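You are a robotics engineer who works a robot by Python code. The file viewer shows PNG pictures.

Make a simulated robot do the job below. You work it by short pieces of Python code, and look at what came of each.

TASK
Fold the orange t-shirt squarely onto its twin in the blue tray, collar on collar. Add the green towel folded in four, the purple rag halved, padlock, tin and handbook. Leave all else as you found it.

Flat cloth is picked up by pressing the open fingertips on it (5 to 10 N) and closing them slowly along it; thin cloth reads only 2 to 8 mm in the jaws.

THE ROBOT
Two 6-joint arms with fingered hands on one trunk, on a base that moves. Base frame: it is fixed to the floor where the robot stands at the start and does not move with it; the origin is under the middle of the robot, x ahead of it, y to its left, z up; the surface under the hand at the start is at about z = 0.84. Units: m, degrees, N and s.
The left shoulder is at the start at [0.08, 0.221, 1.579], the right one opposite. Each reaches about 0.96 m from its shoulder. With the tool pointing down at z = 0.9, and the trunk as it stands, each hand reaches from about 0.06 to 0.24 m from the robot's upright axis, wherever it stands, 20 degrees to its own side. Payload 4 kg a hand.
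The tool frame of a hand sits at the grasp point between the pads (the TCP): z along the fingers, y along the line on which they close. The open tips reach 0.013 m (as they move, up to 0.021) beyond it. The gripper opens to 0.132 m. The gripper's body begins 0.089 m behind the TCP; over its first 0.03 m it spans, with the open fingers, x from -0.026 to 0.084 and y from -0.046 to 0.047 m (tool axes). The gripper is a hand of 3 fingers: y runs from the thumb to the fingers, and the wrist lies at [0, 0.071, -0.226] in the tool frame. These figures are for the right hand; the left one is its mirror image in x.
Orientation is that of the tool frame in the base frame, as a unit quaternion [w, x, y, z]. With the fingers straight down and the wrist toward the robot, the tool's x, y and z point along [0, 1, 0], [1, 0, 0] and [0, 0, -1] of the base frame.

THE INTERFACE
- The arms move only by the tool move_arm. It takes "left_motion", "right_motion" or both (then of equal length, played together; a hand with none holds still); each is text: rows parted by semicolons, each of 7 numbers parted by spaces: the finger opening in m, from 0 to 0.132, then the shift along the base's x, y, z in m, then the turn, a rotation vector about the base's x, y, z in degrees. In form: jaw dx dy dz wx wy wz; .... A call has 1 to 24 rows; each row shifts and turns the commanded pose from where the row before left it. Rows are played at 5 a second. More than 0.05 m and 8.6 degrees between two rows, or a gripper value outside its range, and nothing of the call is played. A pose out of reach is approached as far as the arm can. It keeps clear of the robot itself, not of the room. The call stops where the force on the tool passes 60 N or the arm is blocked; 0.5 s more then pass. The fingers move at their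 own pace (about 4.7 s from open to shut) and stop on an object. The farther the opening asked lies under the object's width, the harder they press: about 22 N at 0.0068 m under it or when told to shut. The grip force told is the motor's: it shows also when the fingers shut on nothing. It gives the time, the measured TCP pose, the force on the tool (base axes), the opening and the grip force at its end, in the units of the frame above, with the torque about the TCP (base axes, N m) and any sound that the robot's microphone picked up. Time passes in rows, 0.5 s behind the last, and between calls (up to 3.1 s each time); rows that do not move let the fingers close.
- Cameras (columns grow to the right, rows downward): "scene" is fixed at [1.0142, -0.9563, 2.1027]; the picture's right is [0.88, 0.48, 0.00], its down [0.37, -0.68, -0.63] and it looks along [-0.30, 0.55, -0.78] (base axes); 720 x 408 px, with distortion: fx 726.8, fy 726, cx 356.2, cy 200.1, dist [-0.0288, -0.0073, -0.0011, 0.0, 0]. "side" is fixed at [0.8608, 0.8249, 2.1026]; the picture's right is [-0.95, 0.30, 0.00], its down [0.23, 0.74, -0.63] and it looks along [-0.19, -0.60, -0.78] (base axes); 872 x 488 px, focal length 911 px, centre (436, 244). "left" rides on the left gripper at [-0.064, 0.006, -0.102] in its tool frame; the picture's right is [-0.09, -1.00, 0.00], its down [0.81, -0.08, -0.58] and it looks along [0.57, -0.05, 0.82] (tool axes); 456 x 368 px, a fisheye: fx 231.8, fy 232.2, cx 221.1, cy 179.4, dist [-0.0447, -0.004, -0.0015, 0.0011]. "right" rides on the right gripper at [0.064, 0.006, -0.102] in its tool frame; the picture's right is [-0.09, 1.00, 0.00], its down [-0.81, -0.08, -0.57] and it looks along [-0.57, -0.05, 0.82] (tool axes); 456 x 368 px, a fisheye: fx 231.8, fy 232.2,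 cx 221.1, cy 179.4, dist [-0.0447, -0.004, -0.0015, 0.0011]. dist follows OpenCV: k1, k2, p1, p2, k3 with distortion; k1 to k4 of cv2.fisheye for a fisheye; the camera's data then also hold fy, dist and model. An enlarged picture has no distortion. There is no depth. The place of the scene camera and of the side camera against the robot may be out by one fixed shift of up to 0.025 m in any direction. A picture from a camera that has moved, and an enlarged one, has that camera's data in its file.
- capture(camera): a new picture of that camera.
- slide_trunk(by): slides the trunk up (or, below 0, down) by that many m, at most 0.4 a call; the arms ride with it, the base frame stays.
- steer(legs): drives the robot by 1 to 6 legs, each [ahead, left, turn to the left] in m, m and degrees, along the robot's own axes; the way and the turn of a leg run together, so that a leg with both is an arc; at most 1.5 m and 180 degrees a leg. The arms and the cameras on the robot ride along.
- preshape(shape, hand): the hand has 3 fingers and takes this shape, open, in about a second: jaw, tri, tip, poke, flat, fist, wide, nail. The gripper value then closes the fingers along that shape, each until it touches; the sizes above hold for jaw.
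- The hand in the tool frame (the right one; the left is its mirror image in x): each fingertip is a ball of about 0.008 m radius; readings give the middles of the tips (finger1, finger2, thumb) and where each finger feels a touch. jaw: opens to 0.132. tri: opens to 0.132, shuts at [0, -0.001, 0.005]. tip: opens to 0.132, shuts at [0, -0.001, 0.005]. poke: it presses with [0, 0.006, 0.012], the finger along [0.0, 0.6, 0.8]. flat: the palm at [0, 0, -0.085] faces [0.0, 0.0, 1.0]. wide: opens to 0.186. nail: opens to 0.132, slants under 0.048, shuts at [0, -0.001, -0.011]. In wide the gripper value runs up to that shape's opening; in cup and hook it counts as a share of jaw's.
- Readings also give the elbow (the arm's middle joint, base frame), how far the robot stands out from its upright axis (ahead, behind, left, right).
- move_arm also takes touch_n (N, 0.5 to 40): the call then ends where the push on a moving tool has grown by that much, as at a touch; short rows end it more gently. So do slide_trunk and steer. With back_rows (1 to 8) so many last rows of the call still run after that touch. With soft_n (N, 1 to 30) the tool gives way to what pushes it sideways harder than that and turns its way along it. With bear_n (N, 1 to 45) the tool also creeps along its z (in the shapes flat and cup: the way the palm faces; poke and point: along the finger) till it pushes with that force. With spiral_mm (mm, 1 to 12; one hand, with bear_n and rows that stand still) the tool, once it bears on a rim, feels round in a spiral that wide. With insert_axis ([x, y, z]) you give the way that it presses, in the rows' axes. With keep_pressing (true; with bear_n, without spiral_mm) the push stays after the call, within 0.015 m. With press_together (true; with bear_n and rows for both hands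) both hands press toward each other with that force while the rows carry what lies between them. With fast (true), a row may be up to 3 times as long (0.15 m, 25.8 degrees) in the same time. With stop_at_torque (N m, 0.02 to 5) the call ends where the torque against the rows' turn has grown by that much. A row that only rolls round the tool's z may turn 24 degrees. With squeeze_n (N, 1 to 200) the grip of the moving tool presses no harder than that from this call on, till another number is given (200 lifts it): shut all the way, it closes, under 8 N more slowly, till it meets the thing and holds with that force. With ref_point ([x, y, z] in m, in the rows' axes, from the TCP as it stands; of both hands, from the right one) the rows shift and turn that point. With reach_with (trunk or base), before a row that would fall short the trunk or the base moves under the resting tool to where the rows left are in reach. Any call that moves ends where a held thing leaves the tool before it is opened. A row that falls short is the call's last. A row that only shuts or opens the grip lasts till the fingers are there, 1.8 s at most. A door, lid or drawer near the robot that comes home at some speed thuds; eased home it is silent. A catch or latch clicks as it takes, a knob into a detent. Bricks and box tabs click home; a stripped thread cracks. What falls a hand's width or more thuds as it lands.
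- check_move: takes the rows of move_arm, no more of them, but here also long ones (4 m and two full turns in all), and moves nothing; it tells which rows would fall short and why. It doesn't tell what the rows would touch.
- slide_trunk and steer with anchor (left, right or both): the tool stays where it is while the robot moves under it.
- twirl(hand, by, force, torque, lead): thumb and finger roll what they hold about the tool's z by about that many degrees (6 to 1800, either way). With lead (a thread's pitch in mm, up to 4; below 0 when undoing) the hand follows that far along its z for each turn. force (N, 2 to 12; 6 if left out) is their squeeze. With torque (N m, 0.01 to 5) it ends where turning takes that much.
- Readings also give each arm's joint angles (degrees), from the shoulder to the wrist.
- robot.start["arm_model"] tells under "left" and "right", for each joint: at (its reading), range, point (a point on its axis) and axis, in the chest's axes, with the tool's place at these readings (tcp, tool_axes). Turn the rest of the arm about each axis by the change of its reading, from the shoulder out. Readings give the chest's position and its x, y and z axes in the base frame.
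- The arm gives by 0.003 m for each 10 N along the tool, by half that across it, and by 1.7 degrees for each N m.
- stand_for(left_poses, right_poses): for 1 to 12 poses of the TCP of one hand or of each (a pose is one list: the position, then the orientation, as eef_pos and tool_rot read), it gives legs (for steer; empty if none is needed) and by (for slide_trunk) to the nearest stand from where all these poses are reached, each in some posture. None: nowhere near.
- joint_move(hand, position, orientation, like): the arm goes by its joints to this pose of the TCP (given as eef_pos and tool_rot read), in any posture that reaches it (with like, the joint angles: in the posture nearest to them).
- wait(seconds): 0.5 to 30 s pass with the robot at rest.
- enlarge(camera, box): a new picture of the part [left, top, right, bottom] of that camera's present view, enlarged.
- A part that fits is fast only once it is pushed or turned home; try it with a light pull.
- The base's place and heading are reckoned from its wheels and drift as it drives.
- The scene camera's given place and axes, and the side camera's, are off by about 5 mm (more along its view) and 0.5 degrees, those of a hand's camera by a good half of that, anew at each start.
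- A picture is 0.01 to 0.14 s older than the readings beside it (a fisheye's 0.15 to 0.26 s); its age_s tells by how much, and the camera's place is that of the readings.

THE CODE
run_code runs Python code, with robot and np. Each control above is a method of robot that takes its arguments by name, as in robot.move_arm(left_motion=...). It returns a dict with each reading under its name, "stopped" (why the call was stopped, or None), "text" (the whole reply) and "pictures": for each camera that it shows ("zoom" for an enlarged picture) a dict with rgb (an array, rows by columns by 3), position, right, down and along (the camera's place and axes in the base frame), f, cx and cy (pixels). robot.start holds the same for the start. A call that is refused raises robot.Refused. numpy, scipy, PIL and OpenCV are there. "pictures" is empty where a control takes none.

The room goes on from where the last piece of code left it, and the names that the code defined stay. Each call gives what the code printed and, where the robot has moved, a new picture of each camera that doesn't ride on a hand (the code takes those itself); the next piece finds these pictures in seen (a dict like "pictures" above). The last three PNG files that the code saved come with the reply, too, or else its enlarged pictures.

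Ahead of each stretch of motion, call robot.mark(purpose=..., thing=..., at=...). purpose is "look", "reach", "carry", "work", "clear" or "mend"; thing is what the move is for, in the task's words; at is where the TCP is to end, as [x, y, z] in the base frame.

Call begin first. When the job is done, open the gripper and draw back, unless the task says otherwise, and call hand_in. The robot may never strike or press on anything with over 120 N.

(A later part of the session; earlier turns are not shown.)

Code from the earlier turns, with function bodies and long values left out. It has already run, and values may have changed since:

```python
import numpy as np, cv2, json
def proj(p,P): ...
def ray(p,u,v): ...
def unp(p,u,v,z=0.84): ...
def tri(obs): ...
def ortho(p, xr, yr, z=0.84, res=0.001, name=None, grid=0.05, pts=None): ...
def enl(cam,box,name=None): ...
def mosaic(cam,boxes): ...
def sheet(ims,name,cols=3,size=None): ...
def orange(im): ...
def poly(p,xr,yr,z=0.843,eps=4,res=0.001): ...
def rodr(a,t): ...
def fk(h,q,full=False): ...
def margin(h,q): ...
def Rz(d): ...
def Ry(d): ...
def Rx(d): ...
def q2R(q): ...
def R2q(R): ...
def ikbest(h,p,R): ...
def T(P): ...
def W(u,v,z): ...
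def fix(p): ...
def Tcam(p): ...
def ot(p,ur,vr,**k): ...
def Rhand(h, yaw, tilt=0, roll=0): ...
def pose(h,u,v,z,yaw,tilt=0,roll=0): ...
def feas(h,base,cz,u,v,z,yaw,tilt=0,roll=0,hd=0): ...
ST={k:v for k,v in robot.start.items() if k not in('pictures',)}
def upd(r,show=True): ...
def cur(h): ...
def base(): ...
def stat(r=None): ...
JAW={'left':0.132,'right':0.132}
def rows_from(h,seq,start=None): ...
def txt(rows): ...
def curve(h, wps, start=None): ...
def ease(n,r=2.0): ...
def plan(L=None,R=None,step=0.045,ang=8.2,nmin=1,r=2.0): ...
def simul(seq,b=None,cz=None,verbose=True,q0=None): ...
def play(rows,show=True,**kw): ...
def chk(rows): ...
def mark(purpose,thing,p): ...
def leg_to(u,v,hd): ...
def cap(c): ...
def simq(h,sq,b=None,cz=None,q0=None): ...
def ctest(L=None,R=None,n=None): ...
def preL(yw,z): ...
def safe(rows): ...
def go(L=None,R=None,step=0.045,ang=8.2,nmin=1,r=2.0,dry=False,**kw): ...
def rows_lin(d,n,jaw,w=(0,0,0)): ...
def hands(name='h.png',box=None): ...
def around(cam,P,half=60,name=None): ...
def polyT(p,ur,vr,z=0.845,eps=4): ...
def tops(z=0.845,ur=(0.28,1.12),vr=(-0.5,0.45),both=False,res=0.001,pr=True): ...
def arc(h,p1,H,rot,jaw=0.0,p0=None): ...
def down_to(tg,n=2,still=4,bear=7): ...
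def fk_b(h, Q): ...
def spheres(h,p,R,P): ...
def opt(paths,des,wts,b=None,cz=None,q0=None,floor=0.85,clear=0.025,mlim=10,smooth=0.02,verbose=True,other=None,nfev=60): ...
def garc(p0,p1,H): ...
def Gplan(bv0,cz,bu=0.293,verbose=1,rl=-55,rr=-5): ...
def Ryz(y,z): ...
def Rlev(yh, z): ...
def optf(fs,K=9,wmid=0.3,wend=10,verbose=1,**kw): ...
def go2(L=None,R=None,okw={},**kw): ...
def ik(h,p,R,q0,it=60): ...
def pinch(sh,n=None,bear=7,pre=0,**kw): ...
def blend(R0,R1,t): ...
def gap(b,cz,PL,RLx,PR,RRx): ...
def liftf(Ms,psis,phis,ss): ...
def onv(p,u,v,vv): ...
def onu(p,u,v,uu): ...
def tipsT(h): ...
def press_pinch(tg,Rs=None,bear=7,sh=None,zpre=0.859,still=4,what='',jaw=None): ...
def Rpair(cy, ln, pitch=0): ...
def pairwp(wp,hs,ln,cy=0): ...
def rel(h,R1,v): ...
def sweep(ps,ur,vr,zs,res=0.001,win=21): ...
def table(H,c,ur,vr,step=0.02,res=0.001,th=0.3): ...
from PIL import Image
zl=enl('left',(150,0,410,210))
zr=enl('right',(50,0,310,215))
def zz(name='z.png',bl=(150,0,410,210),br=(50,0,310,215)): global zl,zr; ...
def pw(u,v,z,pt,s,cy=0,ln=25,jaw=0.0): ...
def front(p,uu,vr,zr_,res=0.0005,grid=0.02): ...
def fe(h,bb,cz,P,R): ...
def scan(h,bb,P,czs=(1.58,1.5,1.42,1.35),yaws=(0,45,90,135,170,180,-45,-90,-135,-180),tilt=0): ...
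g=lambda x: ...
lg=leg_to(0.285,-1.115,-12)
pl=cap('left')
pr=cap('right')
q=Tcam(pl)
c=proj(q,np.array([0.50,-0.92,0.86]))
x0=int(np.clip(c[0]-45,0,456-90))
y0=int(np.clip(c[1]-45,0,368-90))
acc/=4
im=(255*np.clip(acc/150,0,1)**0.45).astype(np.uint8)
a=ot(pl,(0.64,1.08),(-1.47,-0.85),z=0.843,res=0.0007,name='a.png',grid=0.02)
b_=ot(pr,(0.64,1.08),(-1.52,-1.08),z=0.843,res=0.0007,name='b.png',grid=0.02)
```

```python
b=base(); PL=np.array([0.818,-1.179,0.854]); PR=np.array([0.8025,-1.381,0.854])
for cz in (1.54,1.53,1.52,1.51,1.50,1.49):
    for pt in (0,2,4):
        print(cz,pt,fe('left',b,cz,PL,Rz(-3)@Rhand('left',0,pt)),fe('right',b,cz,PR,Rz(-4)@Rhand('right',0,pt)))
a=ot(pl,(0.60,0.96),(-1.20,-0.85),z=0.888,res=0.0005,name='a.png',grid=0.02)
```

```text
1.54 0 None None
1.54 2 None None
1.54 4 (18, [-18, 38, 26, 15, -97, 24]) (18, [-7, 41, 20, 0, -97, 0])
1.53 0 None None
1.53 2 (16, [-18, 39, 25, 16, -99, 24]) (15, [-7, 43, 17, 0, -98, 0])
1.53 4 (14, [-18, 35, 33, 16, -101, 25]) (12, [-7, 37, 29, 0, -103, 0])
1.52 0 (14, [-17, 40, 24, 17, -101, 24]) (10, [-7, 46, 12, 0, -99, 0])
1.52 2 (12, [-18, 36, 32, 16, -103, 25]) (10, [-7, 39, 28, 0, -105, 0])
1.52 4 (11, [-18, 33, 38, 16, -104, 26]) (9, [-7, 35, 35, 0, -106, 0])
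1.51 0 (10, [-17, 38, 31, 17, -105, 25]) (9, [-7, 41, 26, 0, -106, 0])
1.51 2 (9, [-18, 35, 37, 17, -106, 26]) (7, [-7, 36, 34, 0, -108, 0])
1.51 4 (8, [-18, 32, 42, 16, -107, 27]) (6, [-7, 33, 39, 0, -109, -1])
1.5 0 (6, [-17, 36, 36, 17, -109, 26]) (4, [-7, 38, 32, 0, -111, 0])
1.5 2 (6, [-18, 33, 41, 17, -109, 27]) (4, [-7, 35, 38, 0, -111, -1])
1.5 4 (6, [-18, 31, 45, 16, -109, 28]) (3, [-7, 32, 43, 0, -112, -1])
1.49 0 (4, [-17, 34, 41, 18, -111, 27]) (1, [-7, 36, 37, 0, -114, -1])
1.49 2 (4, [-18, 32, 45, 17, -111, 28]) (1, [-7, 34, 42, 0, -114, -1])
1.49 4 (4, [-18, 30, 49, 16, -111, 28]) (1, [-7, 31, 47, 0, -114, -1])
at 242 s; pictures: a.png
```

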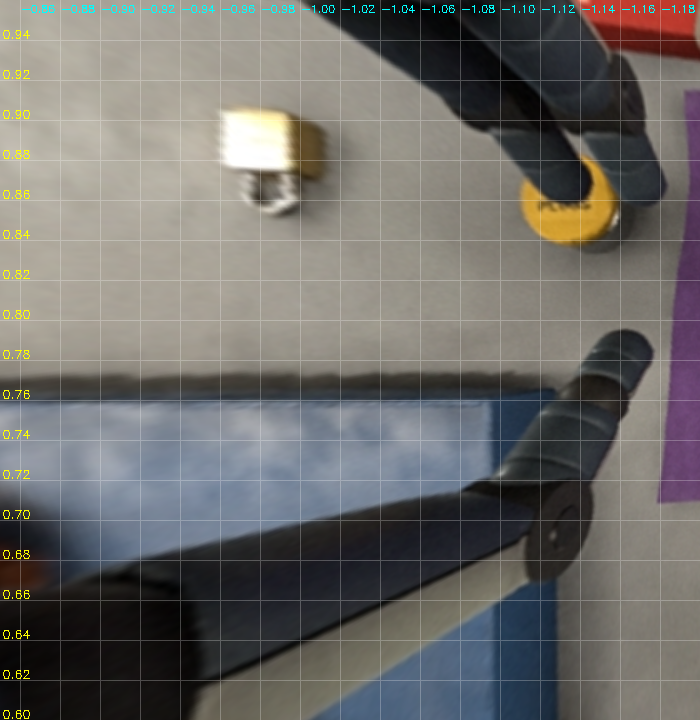

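```python
Rs={'left':Rz(-3)@Rhand('left',0,1),'right':Rz(-4)@Rhand('right',0,1)}
mark('reach','purple rag',(0.818,-1.179,0.854))
upd(robot.slide_trunk(by=-0.066),False)
r=press_pinch({'left':PL[:2],'right':PR[:2]},Rs=Rs,bear=7,zpre=0.857,what='purple rag',jaw=0.038)
hands()
```

```text
sim left: n=2 margin 7 err 0.0001 maxstep 20 end [ -17   36   34   17 -106   25]
  sim right: n=2 margin 3 err 0.0000 maxstep 24 end [  -7   39   29    0 -107    0]
L [ 0.818  -1.179   0.8553] y [ 1.   -0.05  0.02] z [ 0.02 -0.   -1.  ] w 0.0384 g 0.0 F [ 0.1 -0.2  7.2] q [ -17   32   41   17 -108   26]
R [ 0.8023 -1.3805  0.8548] y [ 1.   -0.07  0.01] z [ 0.01  0.   -1.  ] w 0.0391 g 0.0 F [-1.3 -0.3  6.5] q [  -8   35   35    0 -110    0]
base [  0.275  -1.11  -11.85 ] chest z 1.5148 t 246.8
STOPPED: stopped in row 3 (right hand): the held thing left the tool; the commanded pose is now the measured one
   > stopped in row 3 (right hand): the held thing left the tool; the commanded pose is now the measured one
L [ 0.8182 -1.1793  0.8554] y [ 1.   -0.05  0.02] z [ 0.02 -0.   -1.  ] w 0.0288 g 0.1 F [ 2.  -0.7  9.1] q [ -17   32   41   17 -108   26]
R [ 0.803  -1.3799  0.8541] y [ 1.   -0.07  0.02] z [ 0.02  0.   -1.  ] w 0.027 g 0.0 F [ 0.9 -0.3  7. ] q [  -8   35   36    0 -110    0]
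base [  0.275  -1.11  -11.85 ] chest z 1.515 t 248.4
at 249 s; pictures: scene, side, h.png
```

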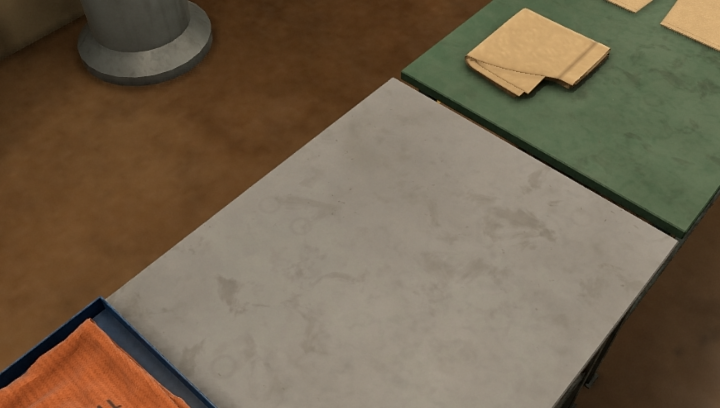

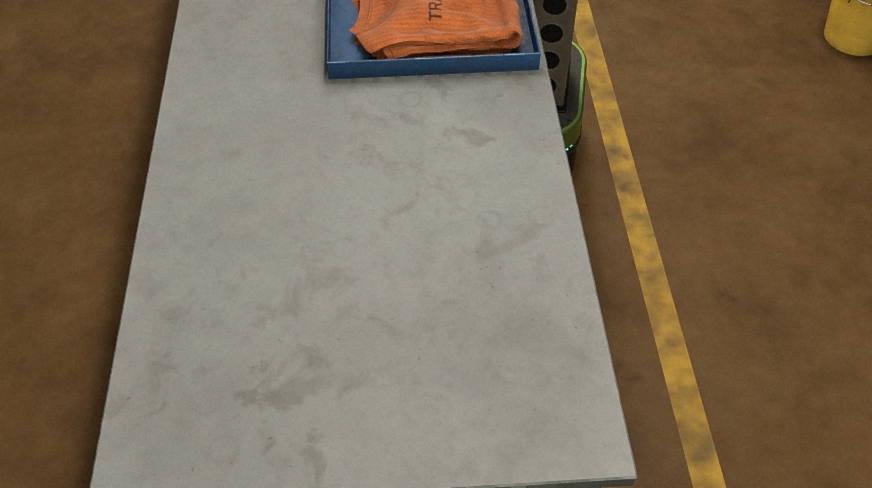

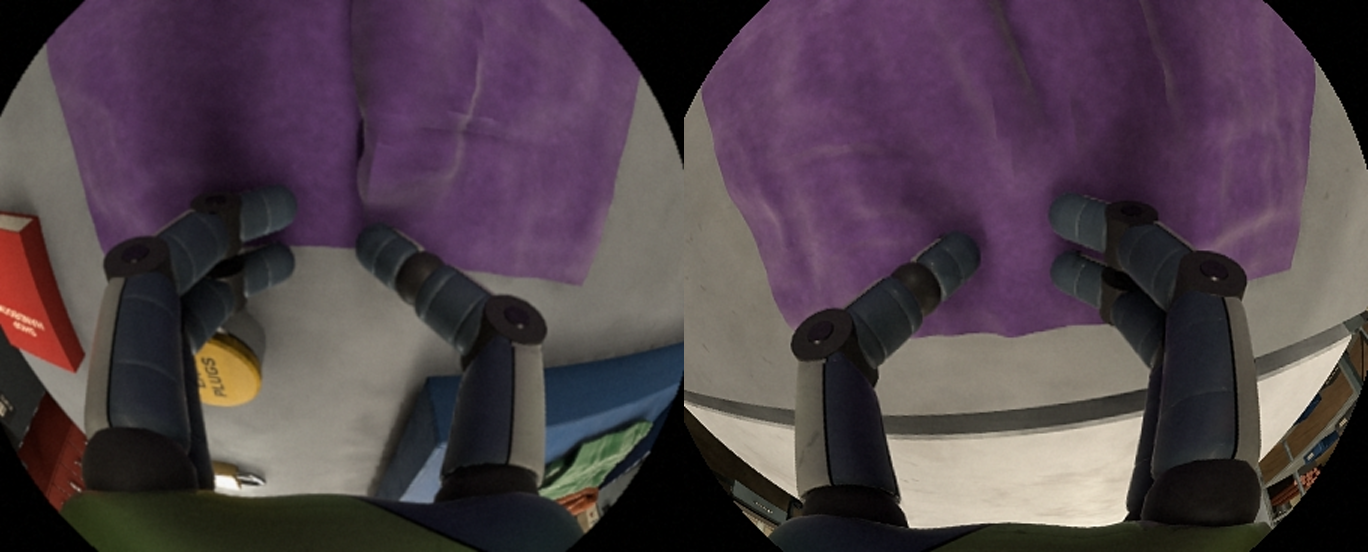

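```python
pl=cap('left'); pr=cap('right')
zz('z.png',(20,0,440,300),(10,0,440,300))
a=ot(zl,(0.64,1.0),(-1.40,-1.08),z=0.843,res=0.0005,name='a.png',grid=0.02)
b_=ot(zr,(0.64,1.0),(-1.48,-1.16),z=0.843,res=0.0005,name='b.png',grid=0.02)
print(r['text'])
```

```text
t: 248.4
left_eef_pos: [0.5214, -1.3373, 0.8554]
left_tool_rot: [0.008, 0.801, 0.598, 0.005]
left_contact_force: [1.8, -1.1, 9.1]
left_mean force: [-0.28, -0.22, 3.5]
left_ft_torque: [0.11, 0.13, -0.01]
left_width: 0.0288
left_gripper_force: 0.1
left_shape: jaw
left_fingertips: [[-0.0123, 0.0222, 0.0045], [0.0119, 0.0217, 0.0054], [0.0001, -0.021, 0.0025]]
left_joint angles: [-17.2, 32.3, 0.0, 41.1, 17.0, -108.3, 26.3]
left_elbow: [0.35, -1.14, 1.218]
right_eef_pos: [0.46, -1.5288, 0.8541]
right_tool_rot: [0.007, 0.806, 0.592, 0.006]
right_contact_force: [0.8, -0.5, 7.0]
right_mean force: [-0.54, 0.0, 3.33]
right_ft_torque: [0.06, 0.03, 0.0]
right_width: 0.027
right_gripper_force: 0.0
right_shape: jaw
right_fingertips: [[0.0131, 0.0207, 0.0047], [-0.0122, 0.0211, 0.0046], [0.0001, -0.0198, 0.0027]]
right_joint angles: [-8.0, 35.0, 0.0, 36.1, 0.1, -109.9, 0.0]
right_elbow: [0.224, -1.455, 1.23]
left joints allow a turn about the tool's z of: [200.0, -140.0]
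right joints allow a turn about the tool's z of: [170.0, -170.0]
trunk travel left (down, up): [-0.767, 0.073]
robot x, y, heading: [0.0095, -1.144, -25.3]
stands out: [0.69, 0.29, 0.31, 0.3]
chest position: [0.0151, -1.1496, 1.515]
chest axes: [[0.9033, -0.4289, -0.0023], [0.4289, 0.9033, 0.0001], [0.0021, -0.0011, 1.0]]
stopped in row 3 (right hand): the held thing left the tool; the commanded pose is now the measured one
at 249 s; pictures: z.png, a.png, b.png
```

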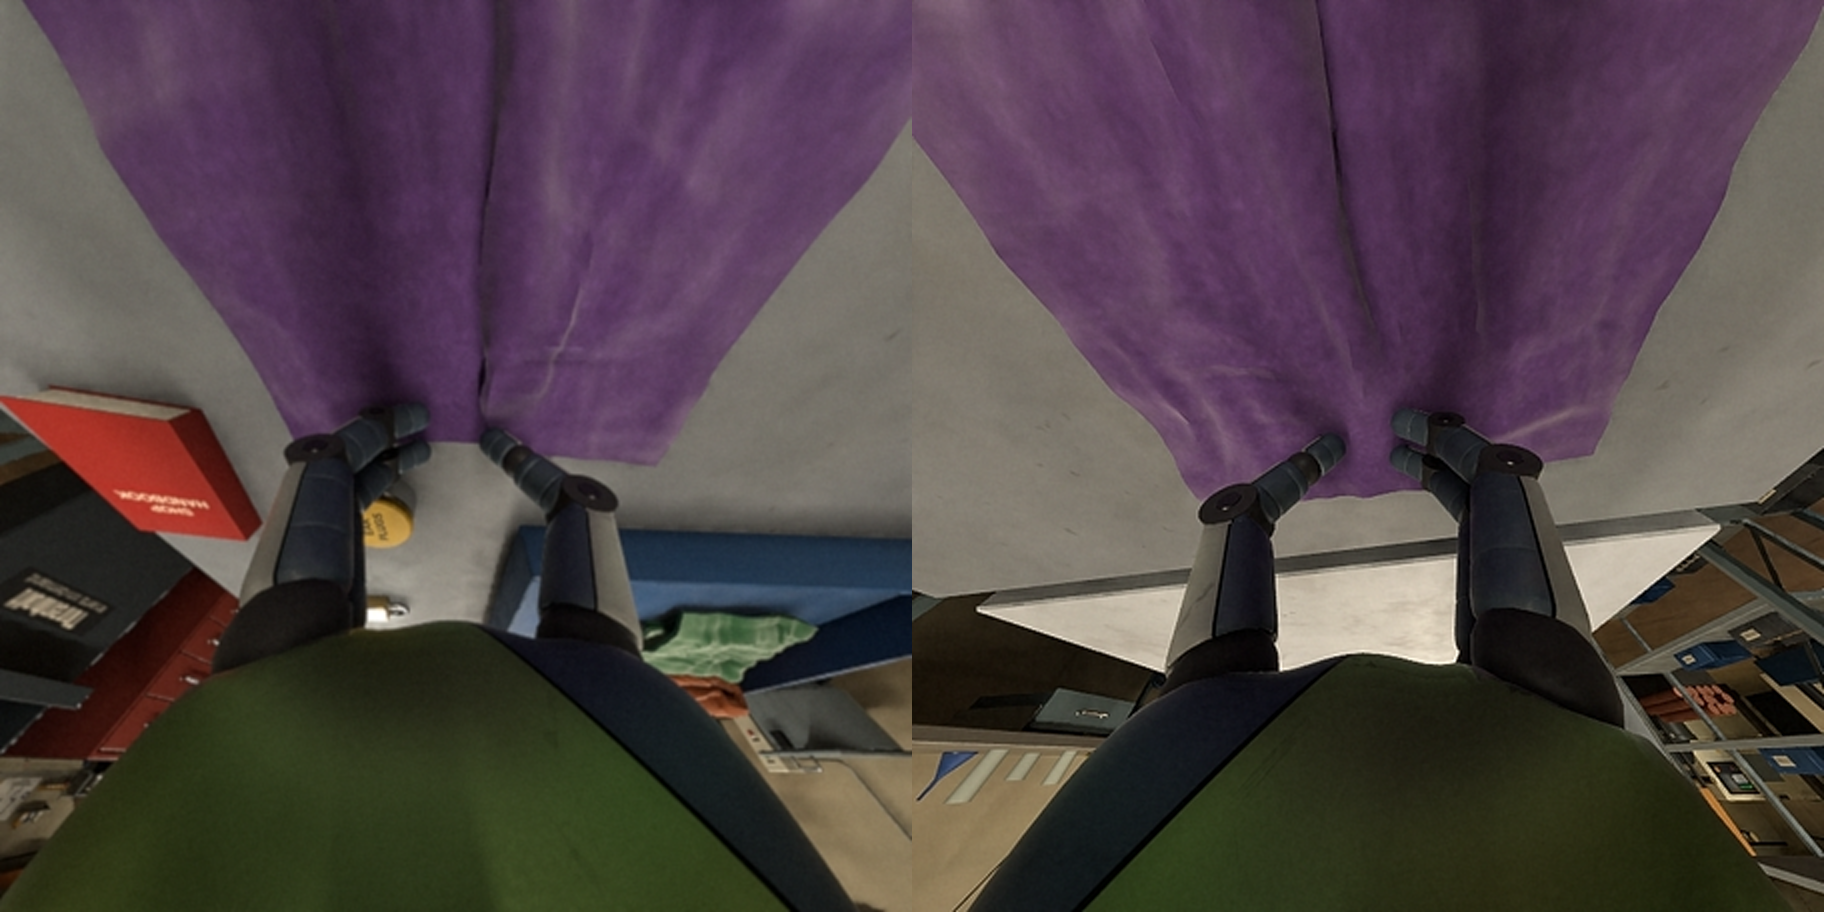

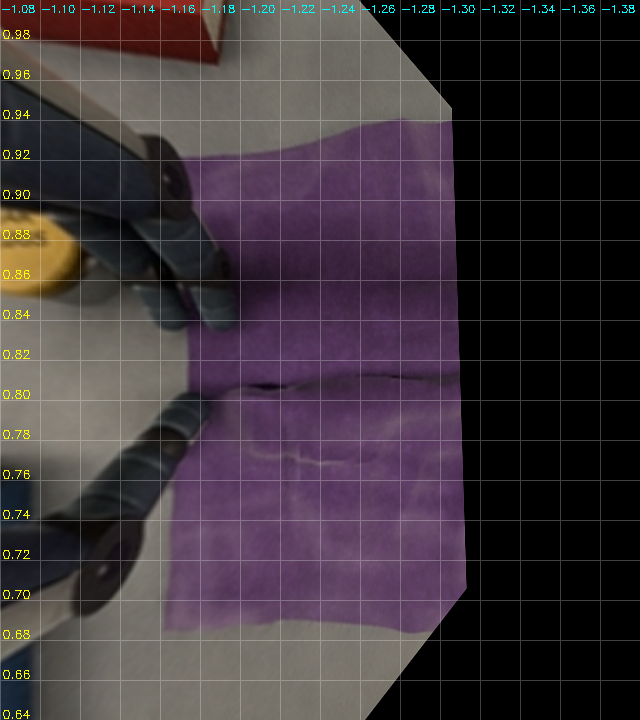

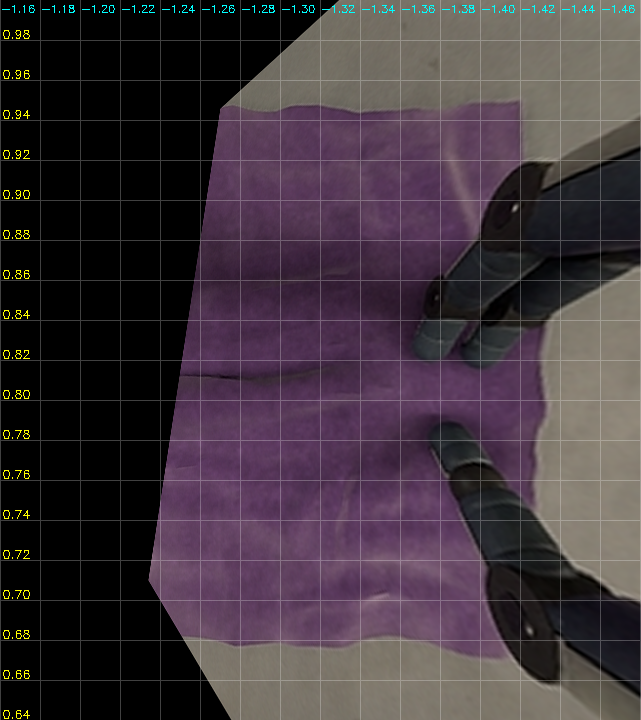

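```python
PL=np.array([0.805,-1.203,0.854]); PR=np.array([0.812,-1.396,0.854])
pL,rL=cur('left'); pR,rR=cur('right'); JAW['left']=0.029; JAW['right']=0.027
RLn=Rz(1)@Rhand('left',0,1); RRn=Rz(1)@Rhand('right',0,1.5)
Lw=[(pL+[0,0,0.016],rL,0.029,0.4),(PL+[0,0,0.02],RLn,0.036,1)]
Rw=[(pR+[0,0,0.016],rR,0.027,0.4),(PR+[0,0,0.02],RRn,0.036,1)]
mark('mend','purple rag',PL+[0,0,0.02])
go(Lw,Rw,step=0.012)
zz('z.png',(20,0,440,300),(10,0,440,300))
a=ot(zl,(0.64,1.0),(-1.40,-1.08),z=0.843,res=0.0005,name='a.png',grid=0.02)
b_=ot(zr,(0.64,1.0),(-1.48,-1.16),z=0.843,res=0.0005,name='b.png',grid=0.02)
```

```text
sim left: n=6 margin 5 err 0.0001 maxstep 7 end [ -20   33   42   21 -108   33]
  sim right: n=6 margin 3 err 0.0001 maxstep 7 end [  -7   39   33   -4 -110   -6]
L [ 0.8037 -1.2024  0.8711] y [1.   0.01 0.01] z [ 0.01  0.   -1.  ] w 0.035 g 0.1 F [0.7 0.1 0.1] q [ -20   30   48   21 -111   34]
R [ 0.8109 -1.3966  0.871 ] y [1.   0.01 0.02] z [ 0.02  0.   -1.  ] w 0.0363 g 0.1 F [0.1 0.8 0. ] q [  -7   35   40   -4 -113   -6]
base [  0.275  -1.11  -11.85 ] chest z 1.5147 t 250.6
at 251 s; pictures: scene, side, z.png, a.png, b.png
```

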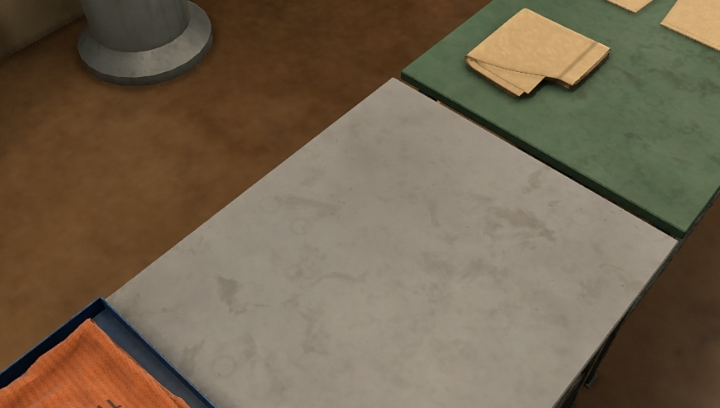

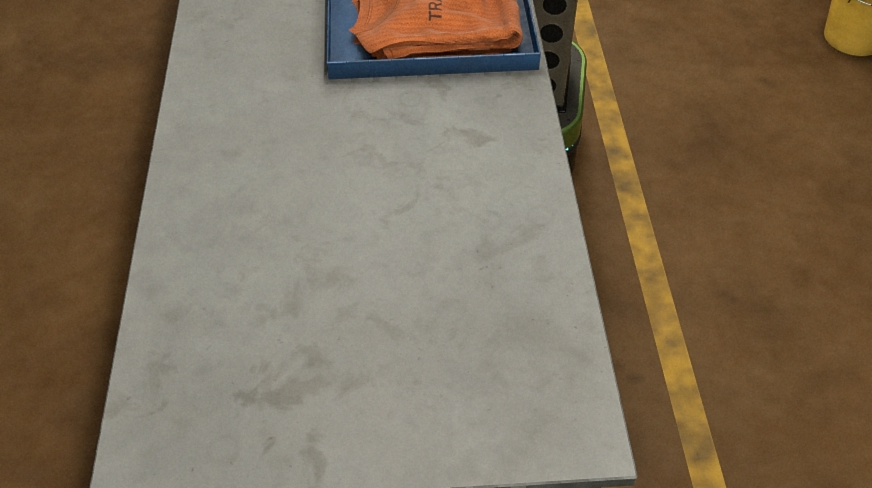

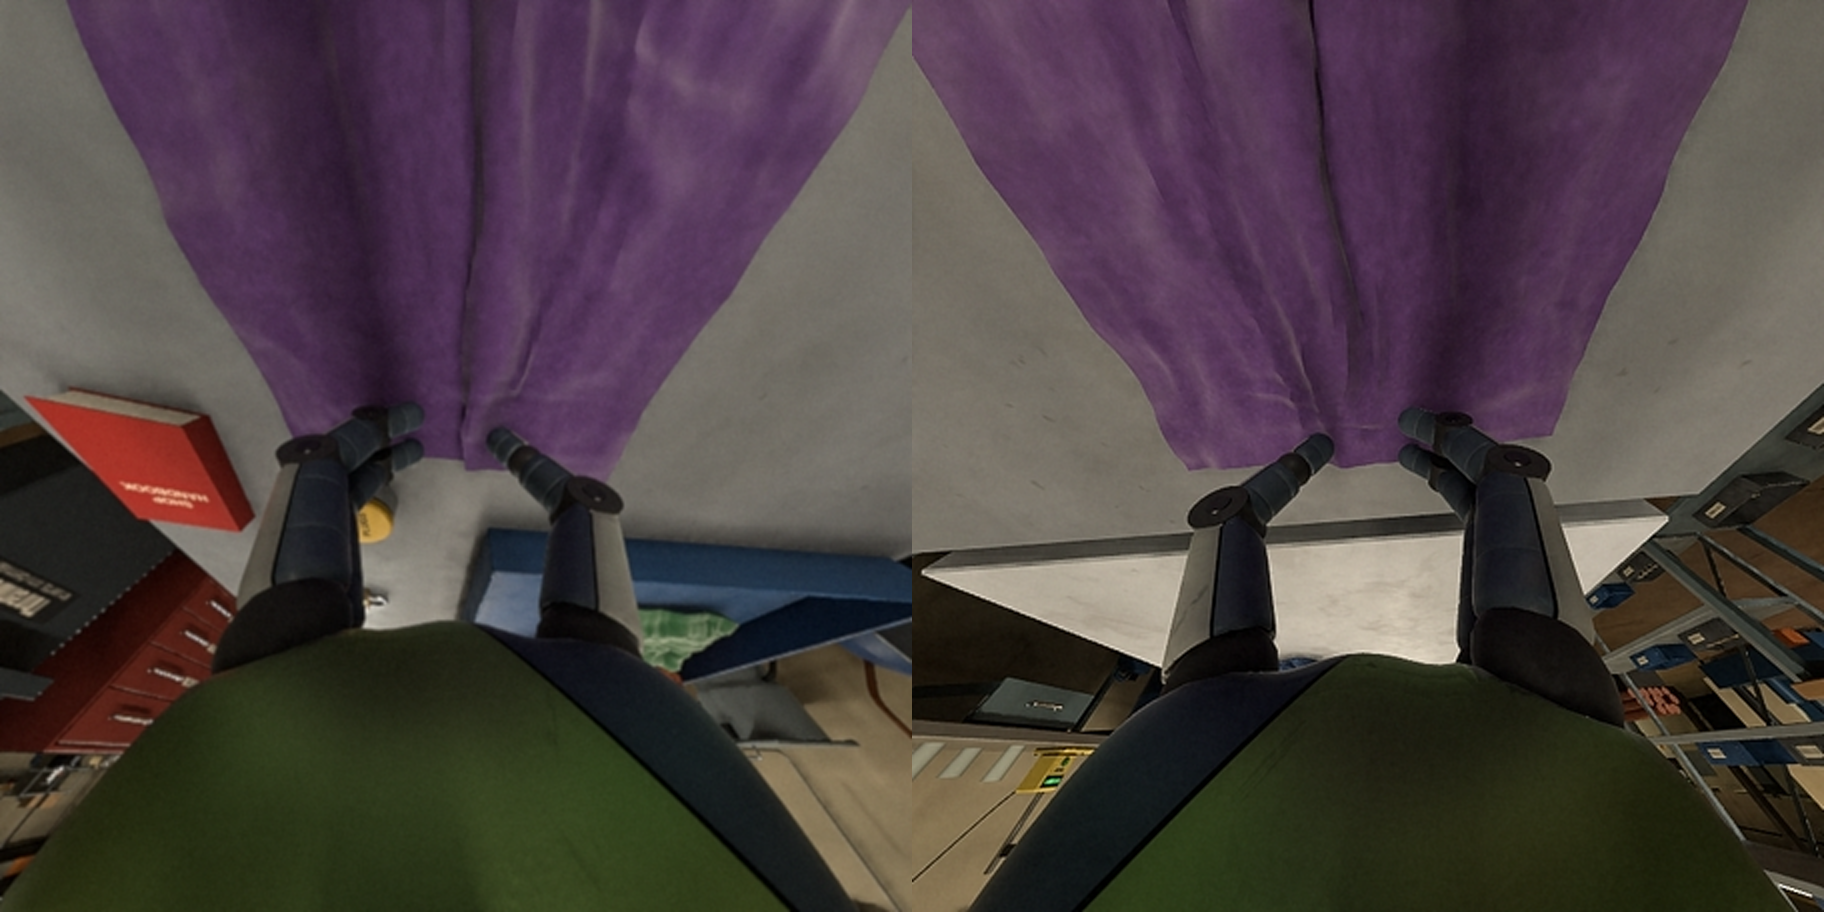

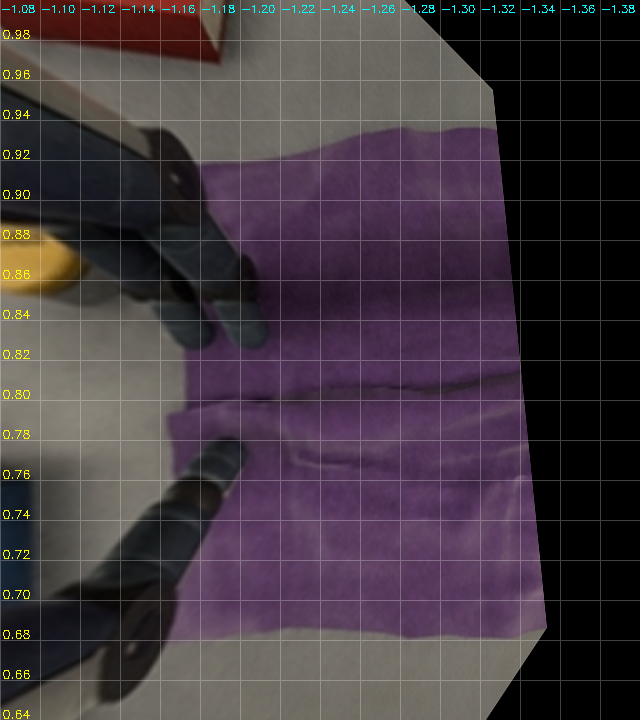

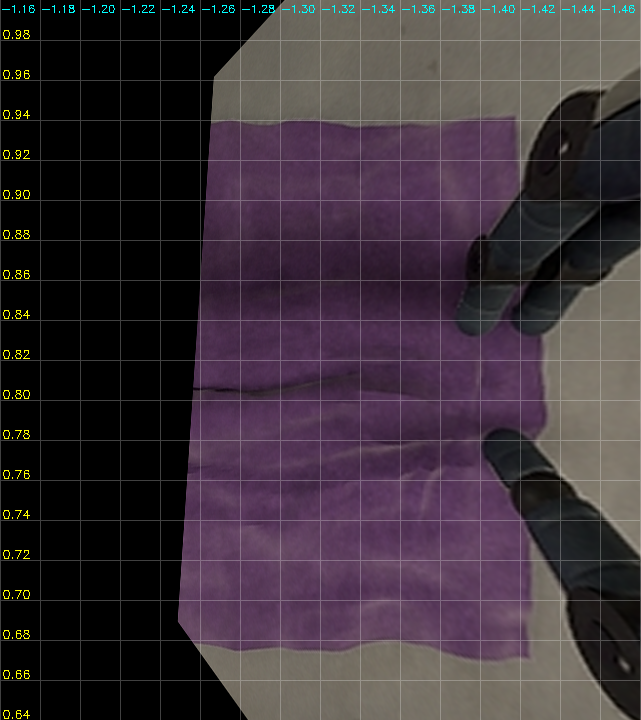

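```python
PL=np.array([0.802,-1.202,0.857]); PR=np.array([0.807,-1.392,0.8565])
mark('reach','purple rag',PL)
go([(PL,RLn,0.036)],[(PR,RRn,0.036)],step=0.008,show=False)
r=play({h:rows_lin((0,0,0),3,JAW[h]) for h in('left','right')},bear_n=7)
mark('work','purple rag',PL)
r=pinch({'left':(0,0),'right':(0,0)},bear=7,pre=1)
zz('z.png',(20,0,440,300),(10,0,440,300))
hands()
```

```text
sim left: n=2 margin 9 err 0.0001 maxstep 9 end [ -20   35   37   21 -105   32]
  sim right: n=2 margin 8 err 0.0000 maxstep 11 end [  -7   40   26   -4 -105   -6]
L [ 0.8019 -1.2021  0.8551] y [1.   0.02 0.01] z [ 0.01  0.   -1.  ] w 0.0363 g 0.1 F [-0.8 -0.6  7.6] q [ -20   32   42   21 -107   33]
R [ 0.8074 -1.3921  0.8547] y [1.   0.02 0.02] z [ 0.02 -0.   -1.  ] w 0.0369 g 0.1 F [-1.3 -1.   8.5] q [  -8   37   33   -4 -108   -6]
base [  0.275  -1.11  -11.85 ] chest z 1.515 t 252.7
L [ 0.8024 -1.2022  0.8524] y [1.   0.02 0.02] z [ 0.02  0.   -1.  ] w 0.0102 g 22.2 F [ 0.2 -2.   4.5] q [ -20   32   42   21 -106   33]
R [ 0.8081 -1.3917  0.8518] y [1.   0.02 0.03] z [ 0.03 -0.   -1.  ] w 0.0112 g 22.2 F [-1.2  0.5  9.3] q [  -8   37   33   -4 -107   -6]
base [  0.275  -1.11  -11.85 ] chest z 1.5148 t 257.3
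at 258 s; pictures: scene, side, z.png, h.png
```

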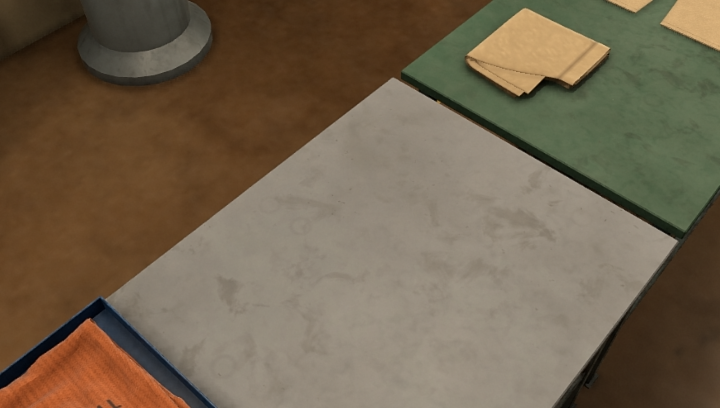

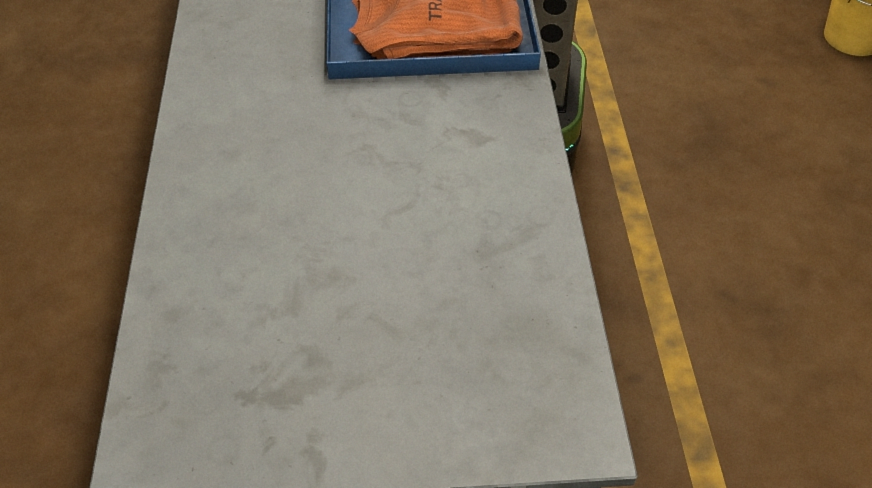

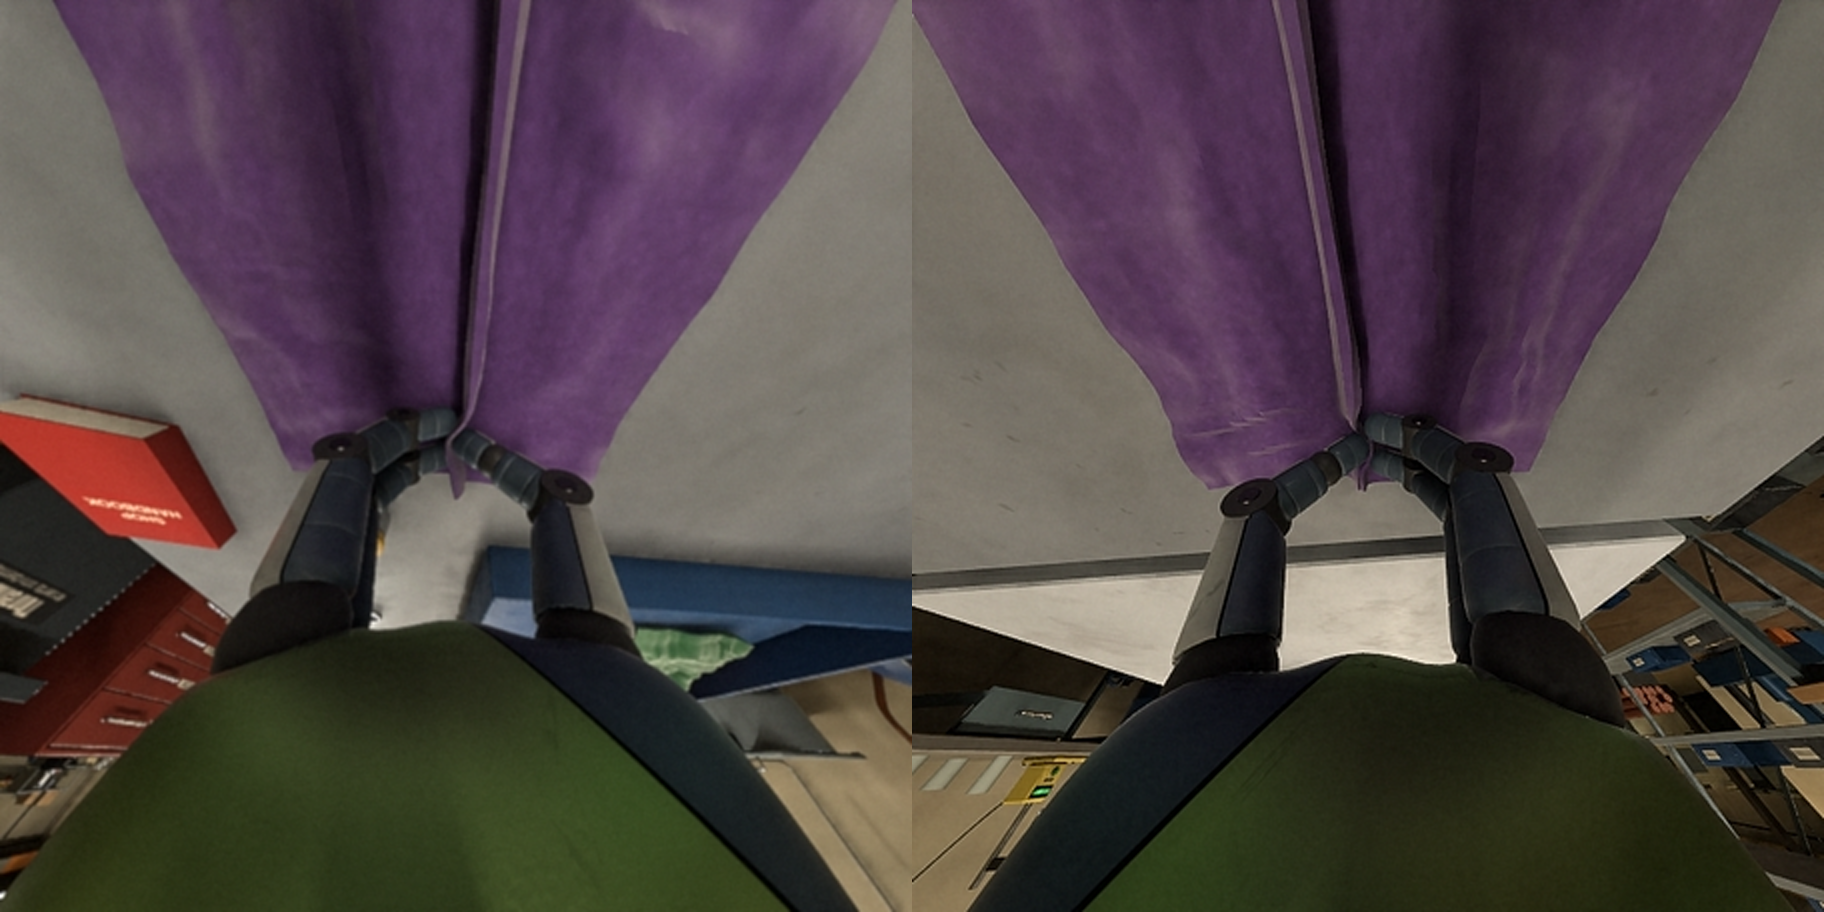

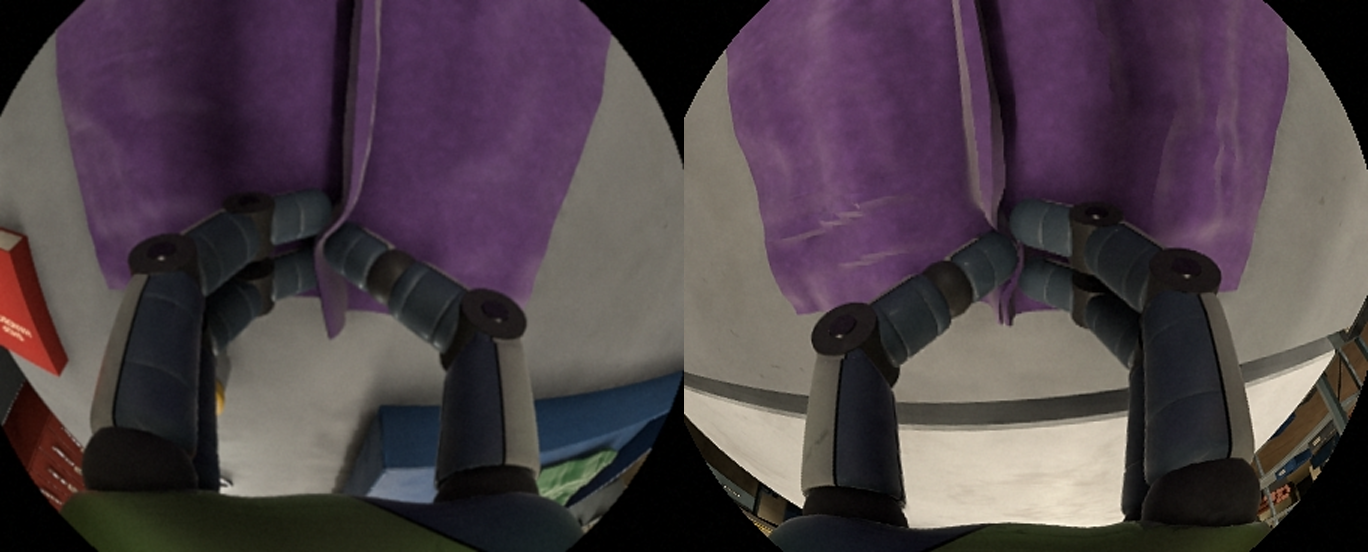

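```python
b=base(); hsr=0.0948
def pr_(u,v,z,pt,s,cy=0,jaw=0.0,yl=0,yr=0):
    d=Rz(cy)@np.array([0,hsr,0])
    return (np.array([u,v,z])+d,Rz(cy)@Rhand('left',yl,pt),jaw,s),(np.array([u,v,z])-d,Rz(cy)@Rhand('right',yr,pt),jaw,s)
for cz in (1.515,1.58):
  for (u,v,z,pt) in [(0.803,-1.295,0.95,20),(0.80,-1.25,1.015,35),(0.80,-1.1,1.03,40),(0.80,-0.948,1.02,42),(0.795,-0.948,0.97,42),(0.745,-0.948,0.92,40),(0.69,-0.948,0.89,33),(0.625,-0.948,0.866,25),(0.625,-0.948,0.866,18),(0.61,-0.948,0.93,28)]:
    L,R=pr_(u,v,z,pt,1); g=gap(b,cz,L[0],L[1],R[0],R[1]); print(cz,u,v,z,pt,g and (g[0],g[2]))
```

```text
1.515 0.803 -1.295 0.95 20 None
1.515 0.8 -1.25 1.015 35 None
1.515 0.8 -1.1 1.03 40 (0.006, {'left': (0, [-5, -6, 120, 0, -114, 17]), 'right': (2, [-32, 10, 103, 0, -113, 20])})
1.515 0.8 -0.948 1.02 42 (0.006, {'left': (4, [22, -9, 121, 0, -111, -10]), 'right': (10, [-49, 19, 87, -1, -105, 37])})
1.515 0.795 -0.948 0.97 42 (0.006, {'left': (13, [22, -11, 115, 0, -102, -10]), 'right': (18, [-49, 18, 81, -1, -97, 37])})
1.515 0.745 -0.948 0.92 40 (0.006, {'left': (20, [24, -18, 113, 0, -95, -12]), 'right': (22, [-52, 12, 81, 0, -93, 41])})
1.515 0.69 -0.948 0.89 33 (0.006, {'left': (18, [25, -22, 112, -2, -97, -14]), 'right': (19, [-55, 9, 82, 5, -96, 43])})
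1.515 0.625 -0.948 0.866 25 (0.006, {'left': (15, [28, -26, 112, -4, -100, -16]), 'right': (16, [-58, 6, 83, 11, -99, 47])})
1.515 0.625 -0.948 0.866 18 (0.006, {'left': (6, [26, -22, 110, -6, -109, -15]), 'right': (11, [-55, 9, 79, 16, -104, 45])})
1.515 0.61 -0.948 0.93 28 (0.006, {'left': (9, [30, -31, 125, -4, -106, -19]), 'right': (8, [-61, 2, 97, 10, -107, 51])})
1.58 0.803 -1.295 0.95 20 (0.006, {'left': (11, [-24, 18, 70, 12, -104, 38]), 'right': (7, [-6, 18, 70, -2, -108, -6])})
1.58 0.8 -1.25 1.015 35 (0.006, {'left': (10, [-25, 5, 96, 3, -105, 37]), 'right': (9, [-11, 7, 94, 0, -106, 0])})
1.58 0.8 -1.1 1.03 40 (0.006, {'left': (11, [-5, -8, 111, 0, -104, 17]), 'right': (13, [-32, 8, 94, 0, -102, 20])})
1.58 0.8 -0.948 1.02 42 (0.006, {'left': (16, [22, -11, 112, 0, -99, -10]), 'right': (20, [-49, 18, 78, -1, -95, 37])})
1.58 0.795 -0.948 0.97 42 (0.006, {'left': (24, [22, -11, 104, 0, -91, -11]), 'right': (29, [-49, 18, 70, -1, -86, 37])})
1.58 0.745 -0.948 0.92 40 (0.006, {'left': (31, [24, -17, 101, 0, -84, -12]), 'right': (33, [-52, 14, 68, 0, -82, 40])})
1.58 0.69 -0.948 0.89 33 (0.006, {'left': (28, [26, -20, 100, -2, -87, -13]), 'right': (31, [-55, 11, 68, 5, -84, 42])})
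1.58 0.625 -0.948 0.866 25 (0.006, {'left': (25, [28, -24, 99, -4, -90, -15]), 'right': (28, [-58, 8, 69, 11, -87, 44])})
1.58 0.625 -0.948 0.866 18 (0.006, {'left': (16, [26, -20, 97, -5, -99, -14]), 'right': (23, [-55, 12, 64, 15, -92, 42])})
1.58 0.61 -0.948 0.93 28 (0.006, {'left': (20, [30, -30, 114, -4, -95, -18]), 'right': (18, [-61, 3, 86, 9, -97, 49])})
at 258 s; pictures: none, as the robot has not moved
```

```python
mark('carry','purple rag',(0.80,-0.853,1.015))
upd(robot.slide_trunk(by=0.066))
wp=[pr_(0.803,-1.293,0.965,22,0.2,cy=0.5),pr_(0.80,-1.25,1.015,35,0.4),pr_(0.80,-1.10,1.025,40,0.7),pr_(0.80,-0.948,1.015,42,1.0)]
Lw=[w[0] for w in wp]; Rw=[w[1] for w in wp]
lay=[pr_(0.795,-0.948,0.97,42,0),pr_(0.745,-0.948,0.92,40,0),pr_(0.69,-0.948,0.89,33,0),pr_(0.625,-0.948,0.866,22,0),pr_(0.61,-0.948,0.92,26,0)]
print(ctest(Lw+[w[0] for w in lay],Rw+[w[1] for w in lay]))
assert ST['left_width']>0.002 and ST['right_width']>0.002
go(Lw,Rw,step=0.04)
zz('z.png',(20,0,440,300),(10,0,440,300))
hands()
```

```text
L [ 0.8026 -1.2024  0.9153] y [1.   0.02 0.02] z [ 0.02  0.   -1.  ] w 0.0084 g 22.3 F [ 0.8 -2.1 -0.3] q [ -20   32   42   21 -106   33]
R [ 0.8078 -1.3918  0.9138] y [1.   0.02 0.03] z [ 0.03  0.   -1.  ] w 0.0102 g 22.0 F [-0.2  1.5  0.3] q [  -8   37   32   -4 -107   -6]
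base [  0.275  -1.11  -11.85 ] chest z 1.5804 t 259.6
left hand would fall short: row 9 (row 9: the arm would meet the robot's body; short by 0.036 m and 3.0 degrees; no clear posture reaches the last pose from here; it does with the base 0.0 m ahead and 0.1 to the left; it does with the tool turned by [3.0, 15.0, 0.0] degrees about the base axes; with reach_with the robot looks for a place from which the rows are in reach)
  sim left: n=17 margin 8 err 0.0001 maxstep 14 end [ 22 -11 111   0 -99 -10]
  sim right: n=17 margin 5 err 0.0001 maxstep 19 end [-49  18  77  -1 -94  37]
L [ 0.7994 -0.8519  1.0156] y [ 0.74 -0.    0.67] z [ 0.67 -0.   -0.74] w 0.0081 g 21.8 F [-0.  -4.6 -1.3] q [ 24 -12 113   0 -99 -12]
R [ 0.7993 -1.0423  1.0176] y [ 0.74 -0.01  0.67] z [ 0.67 -0.   -0.74] w 0.0099 g 21.4 F [-0.8  3.1 -2.5] q [-50  17  79  -1 -94  38]
base [  0.275  -1.11  -11.85 ] chest z 1.5804 t 263.5
at 264 s; pictures: scene, side, z.png, h.png
```

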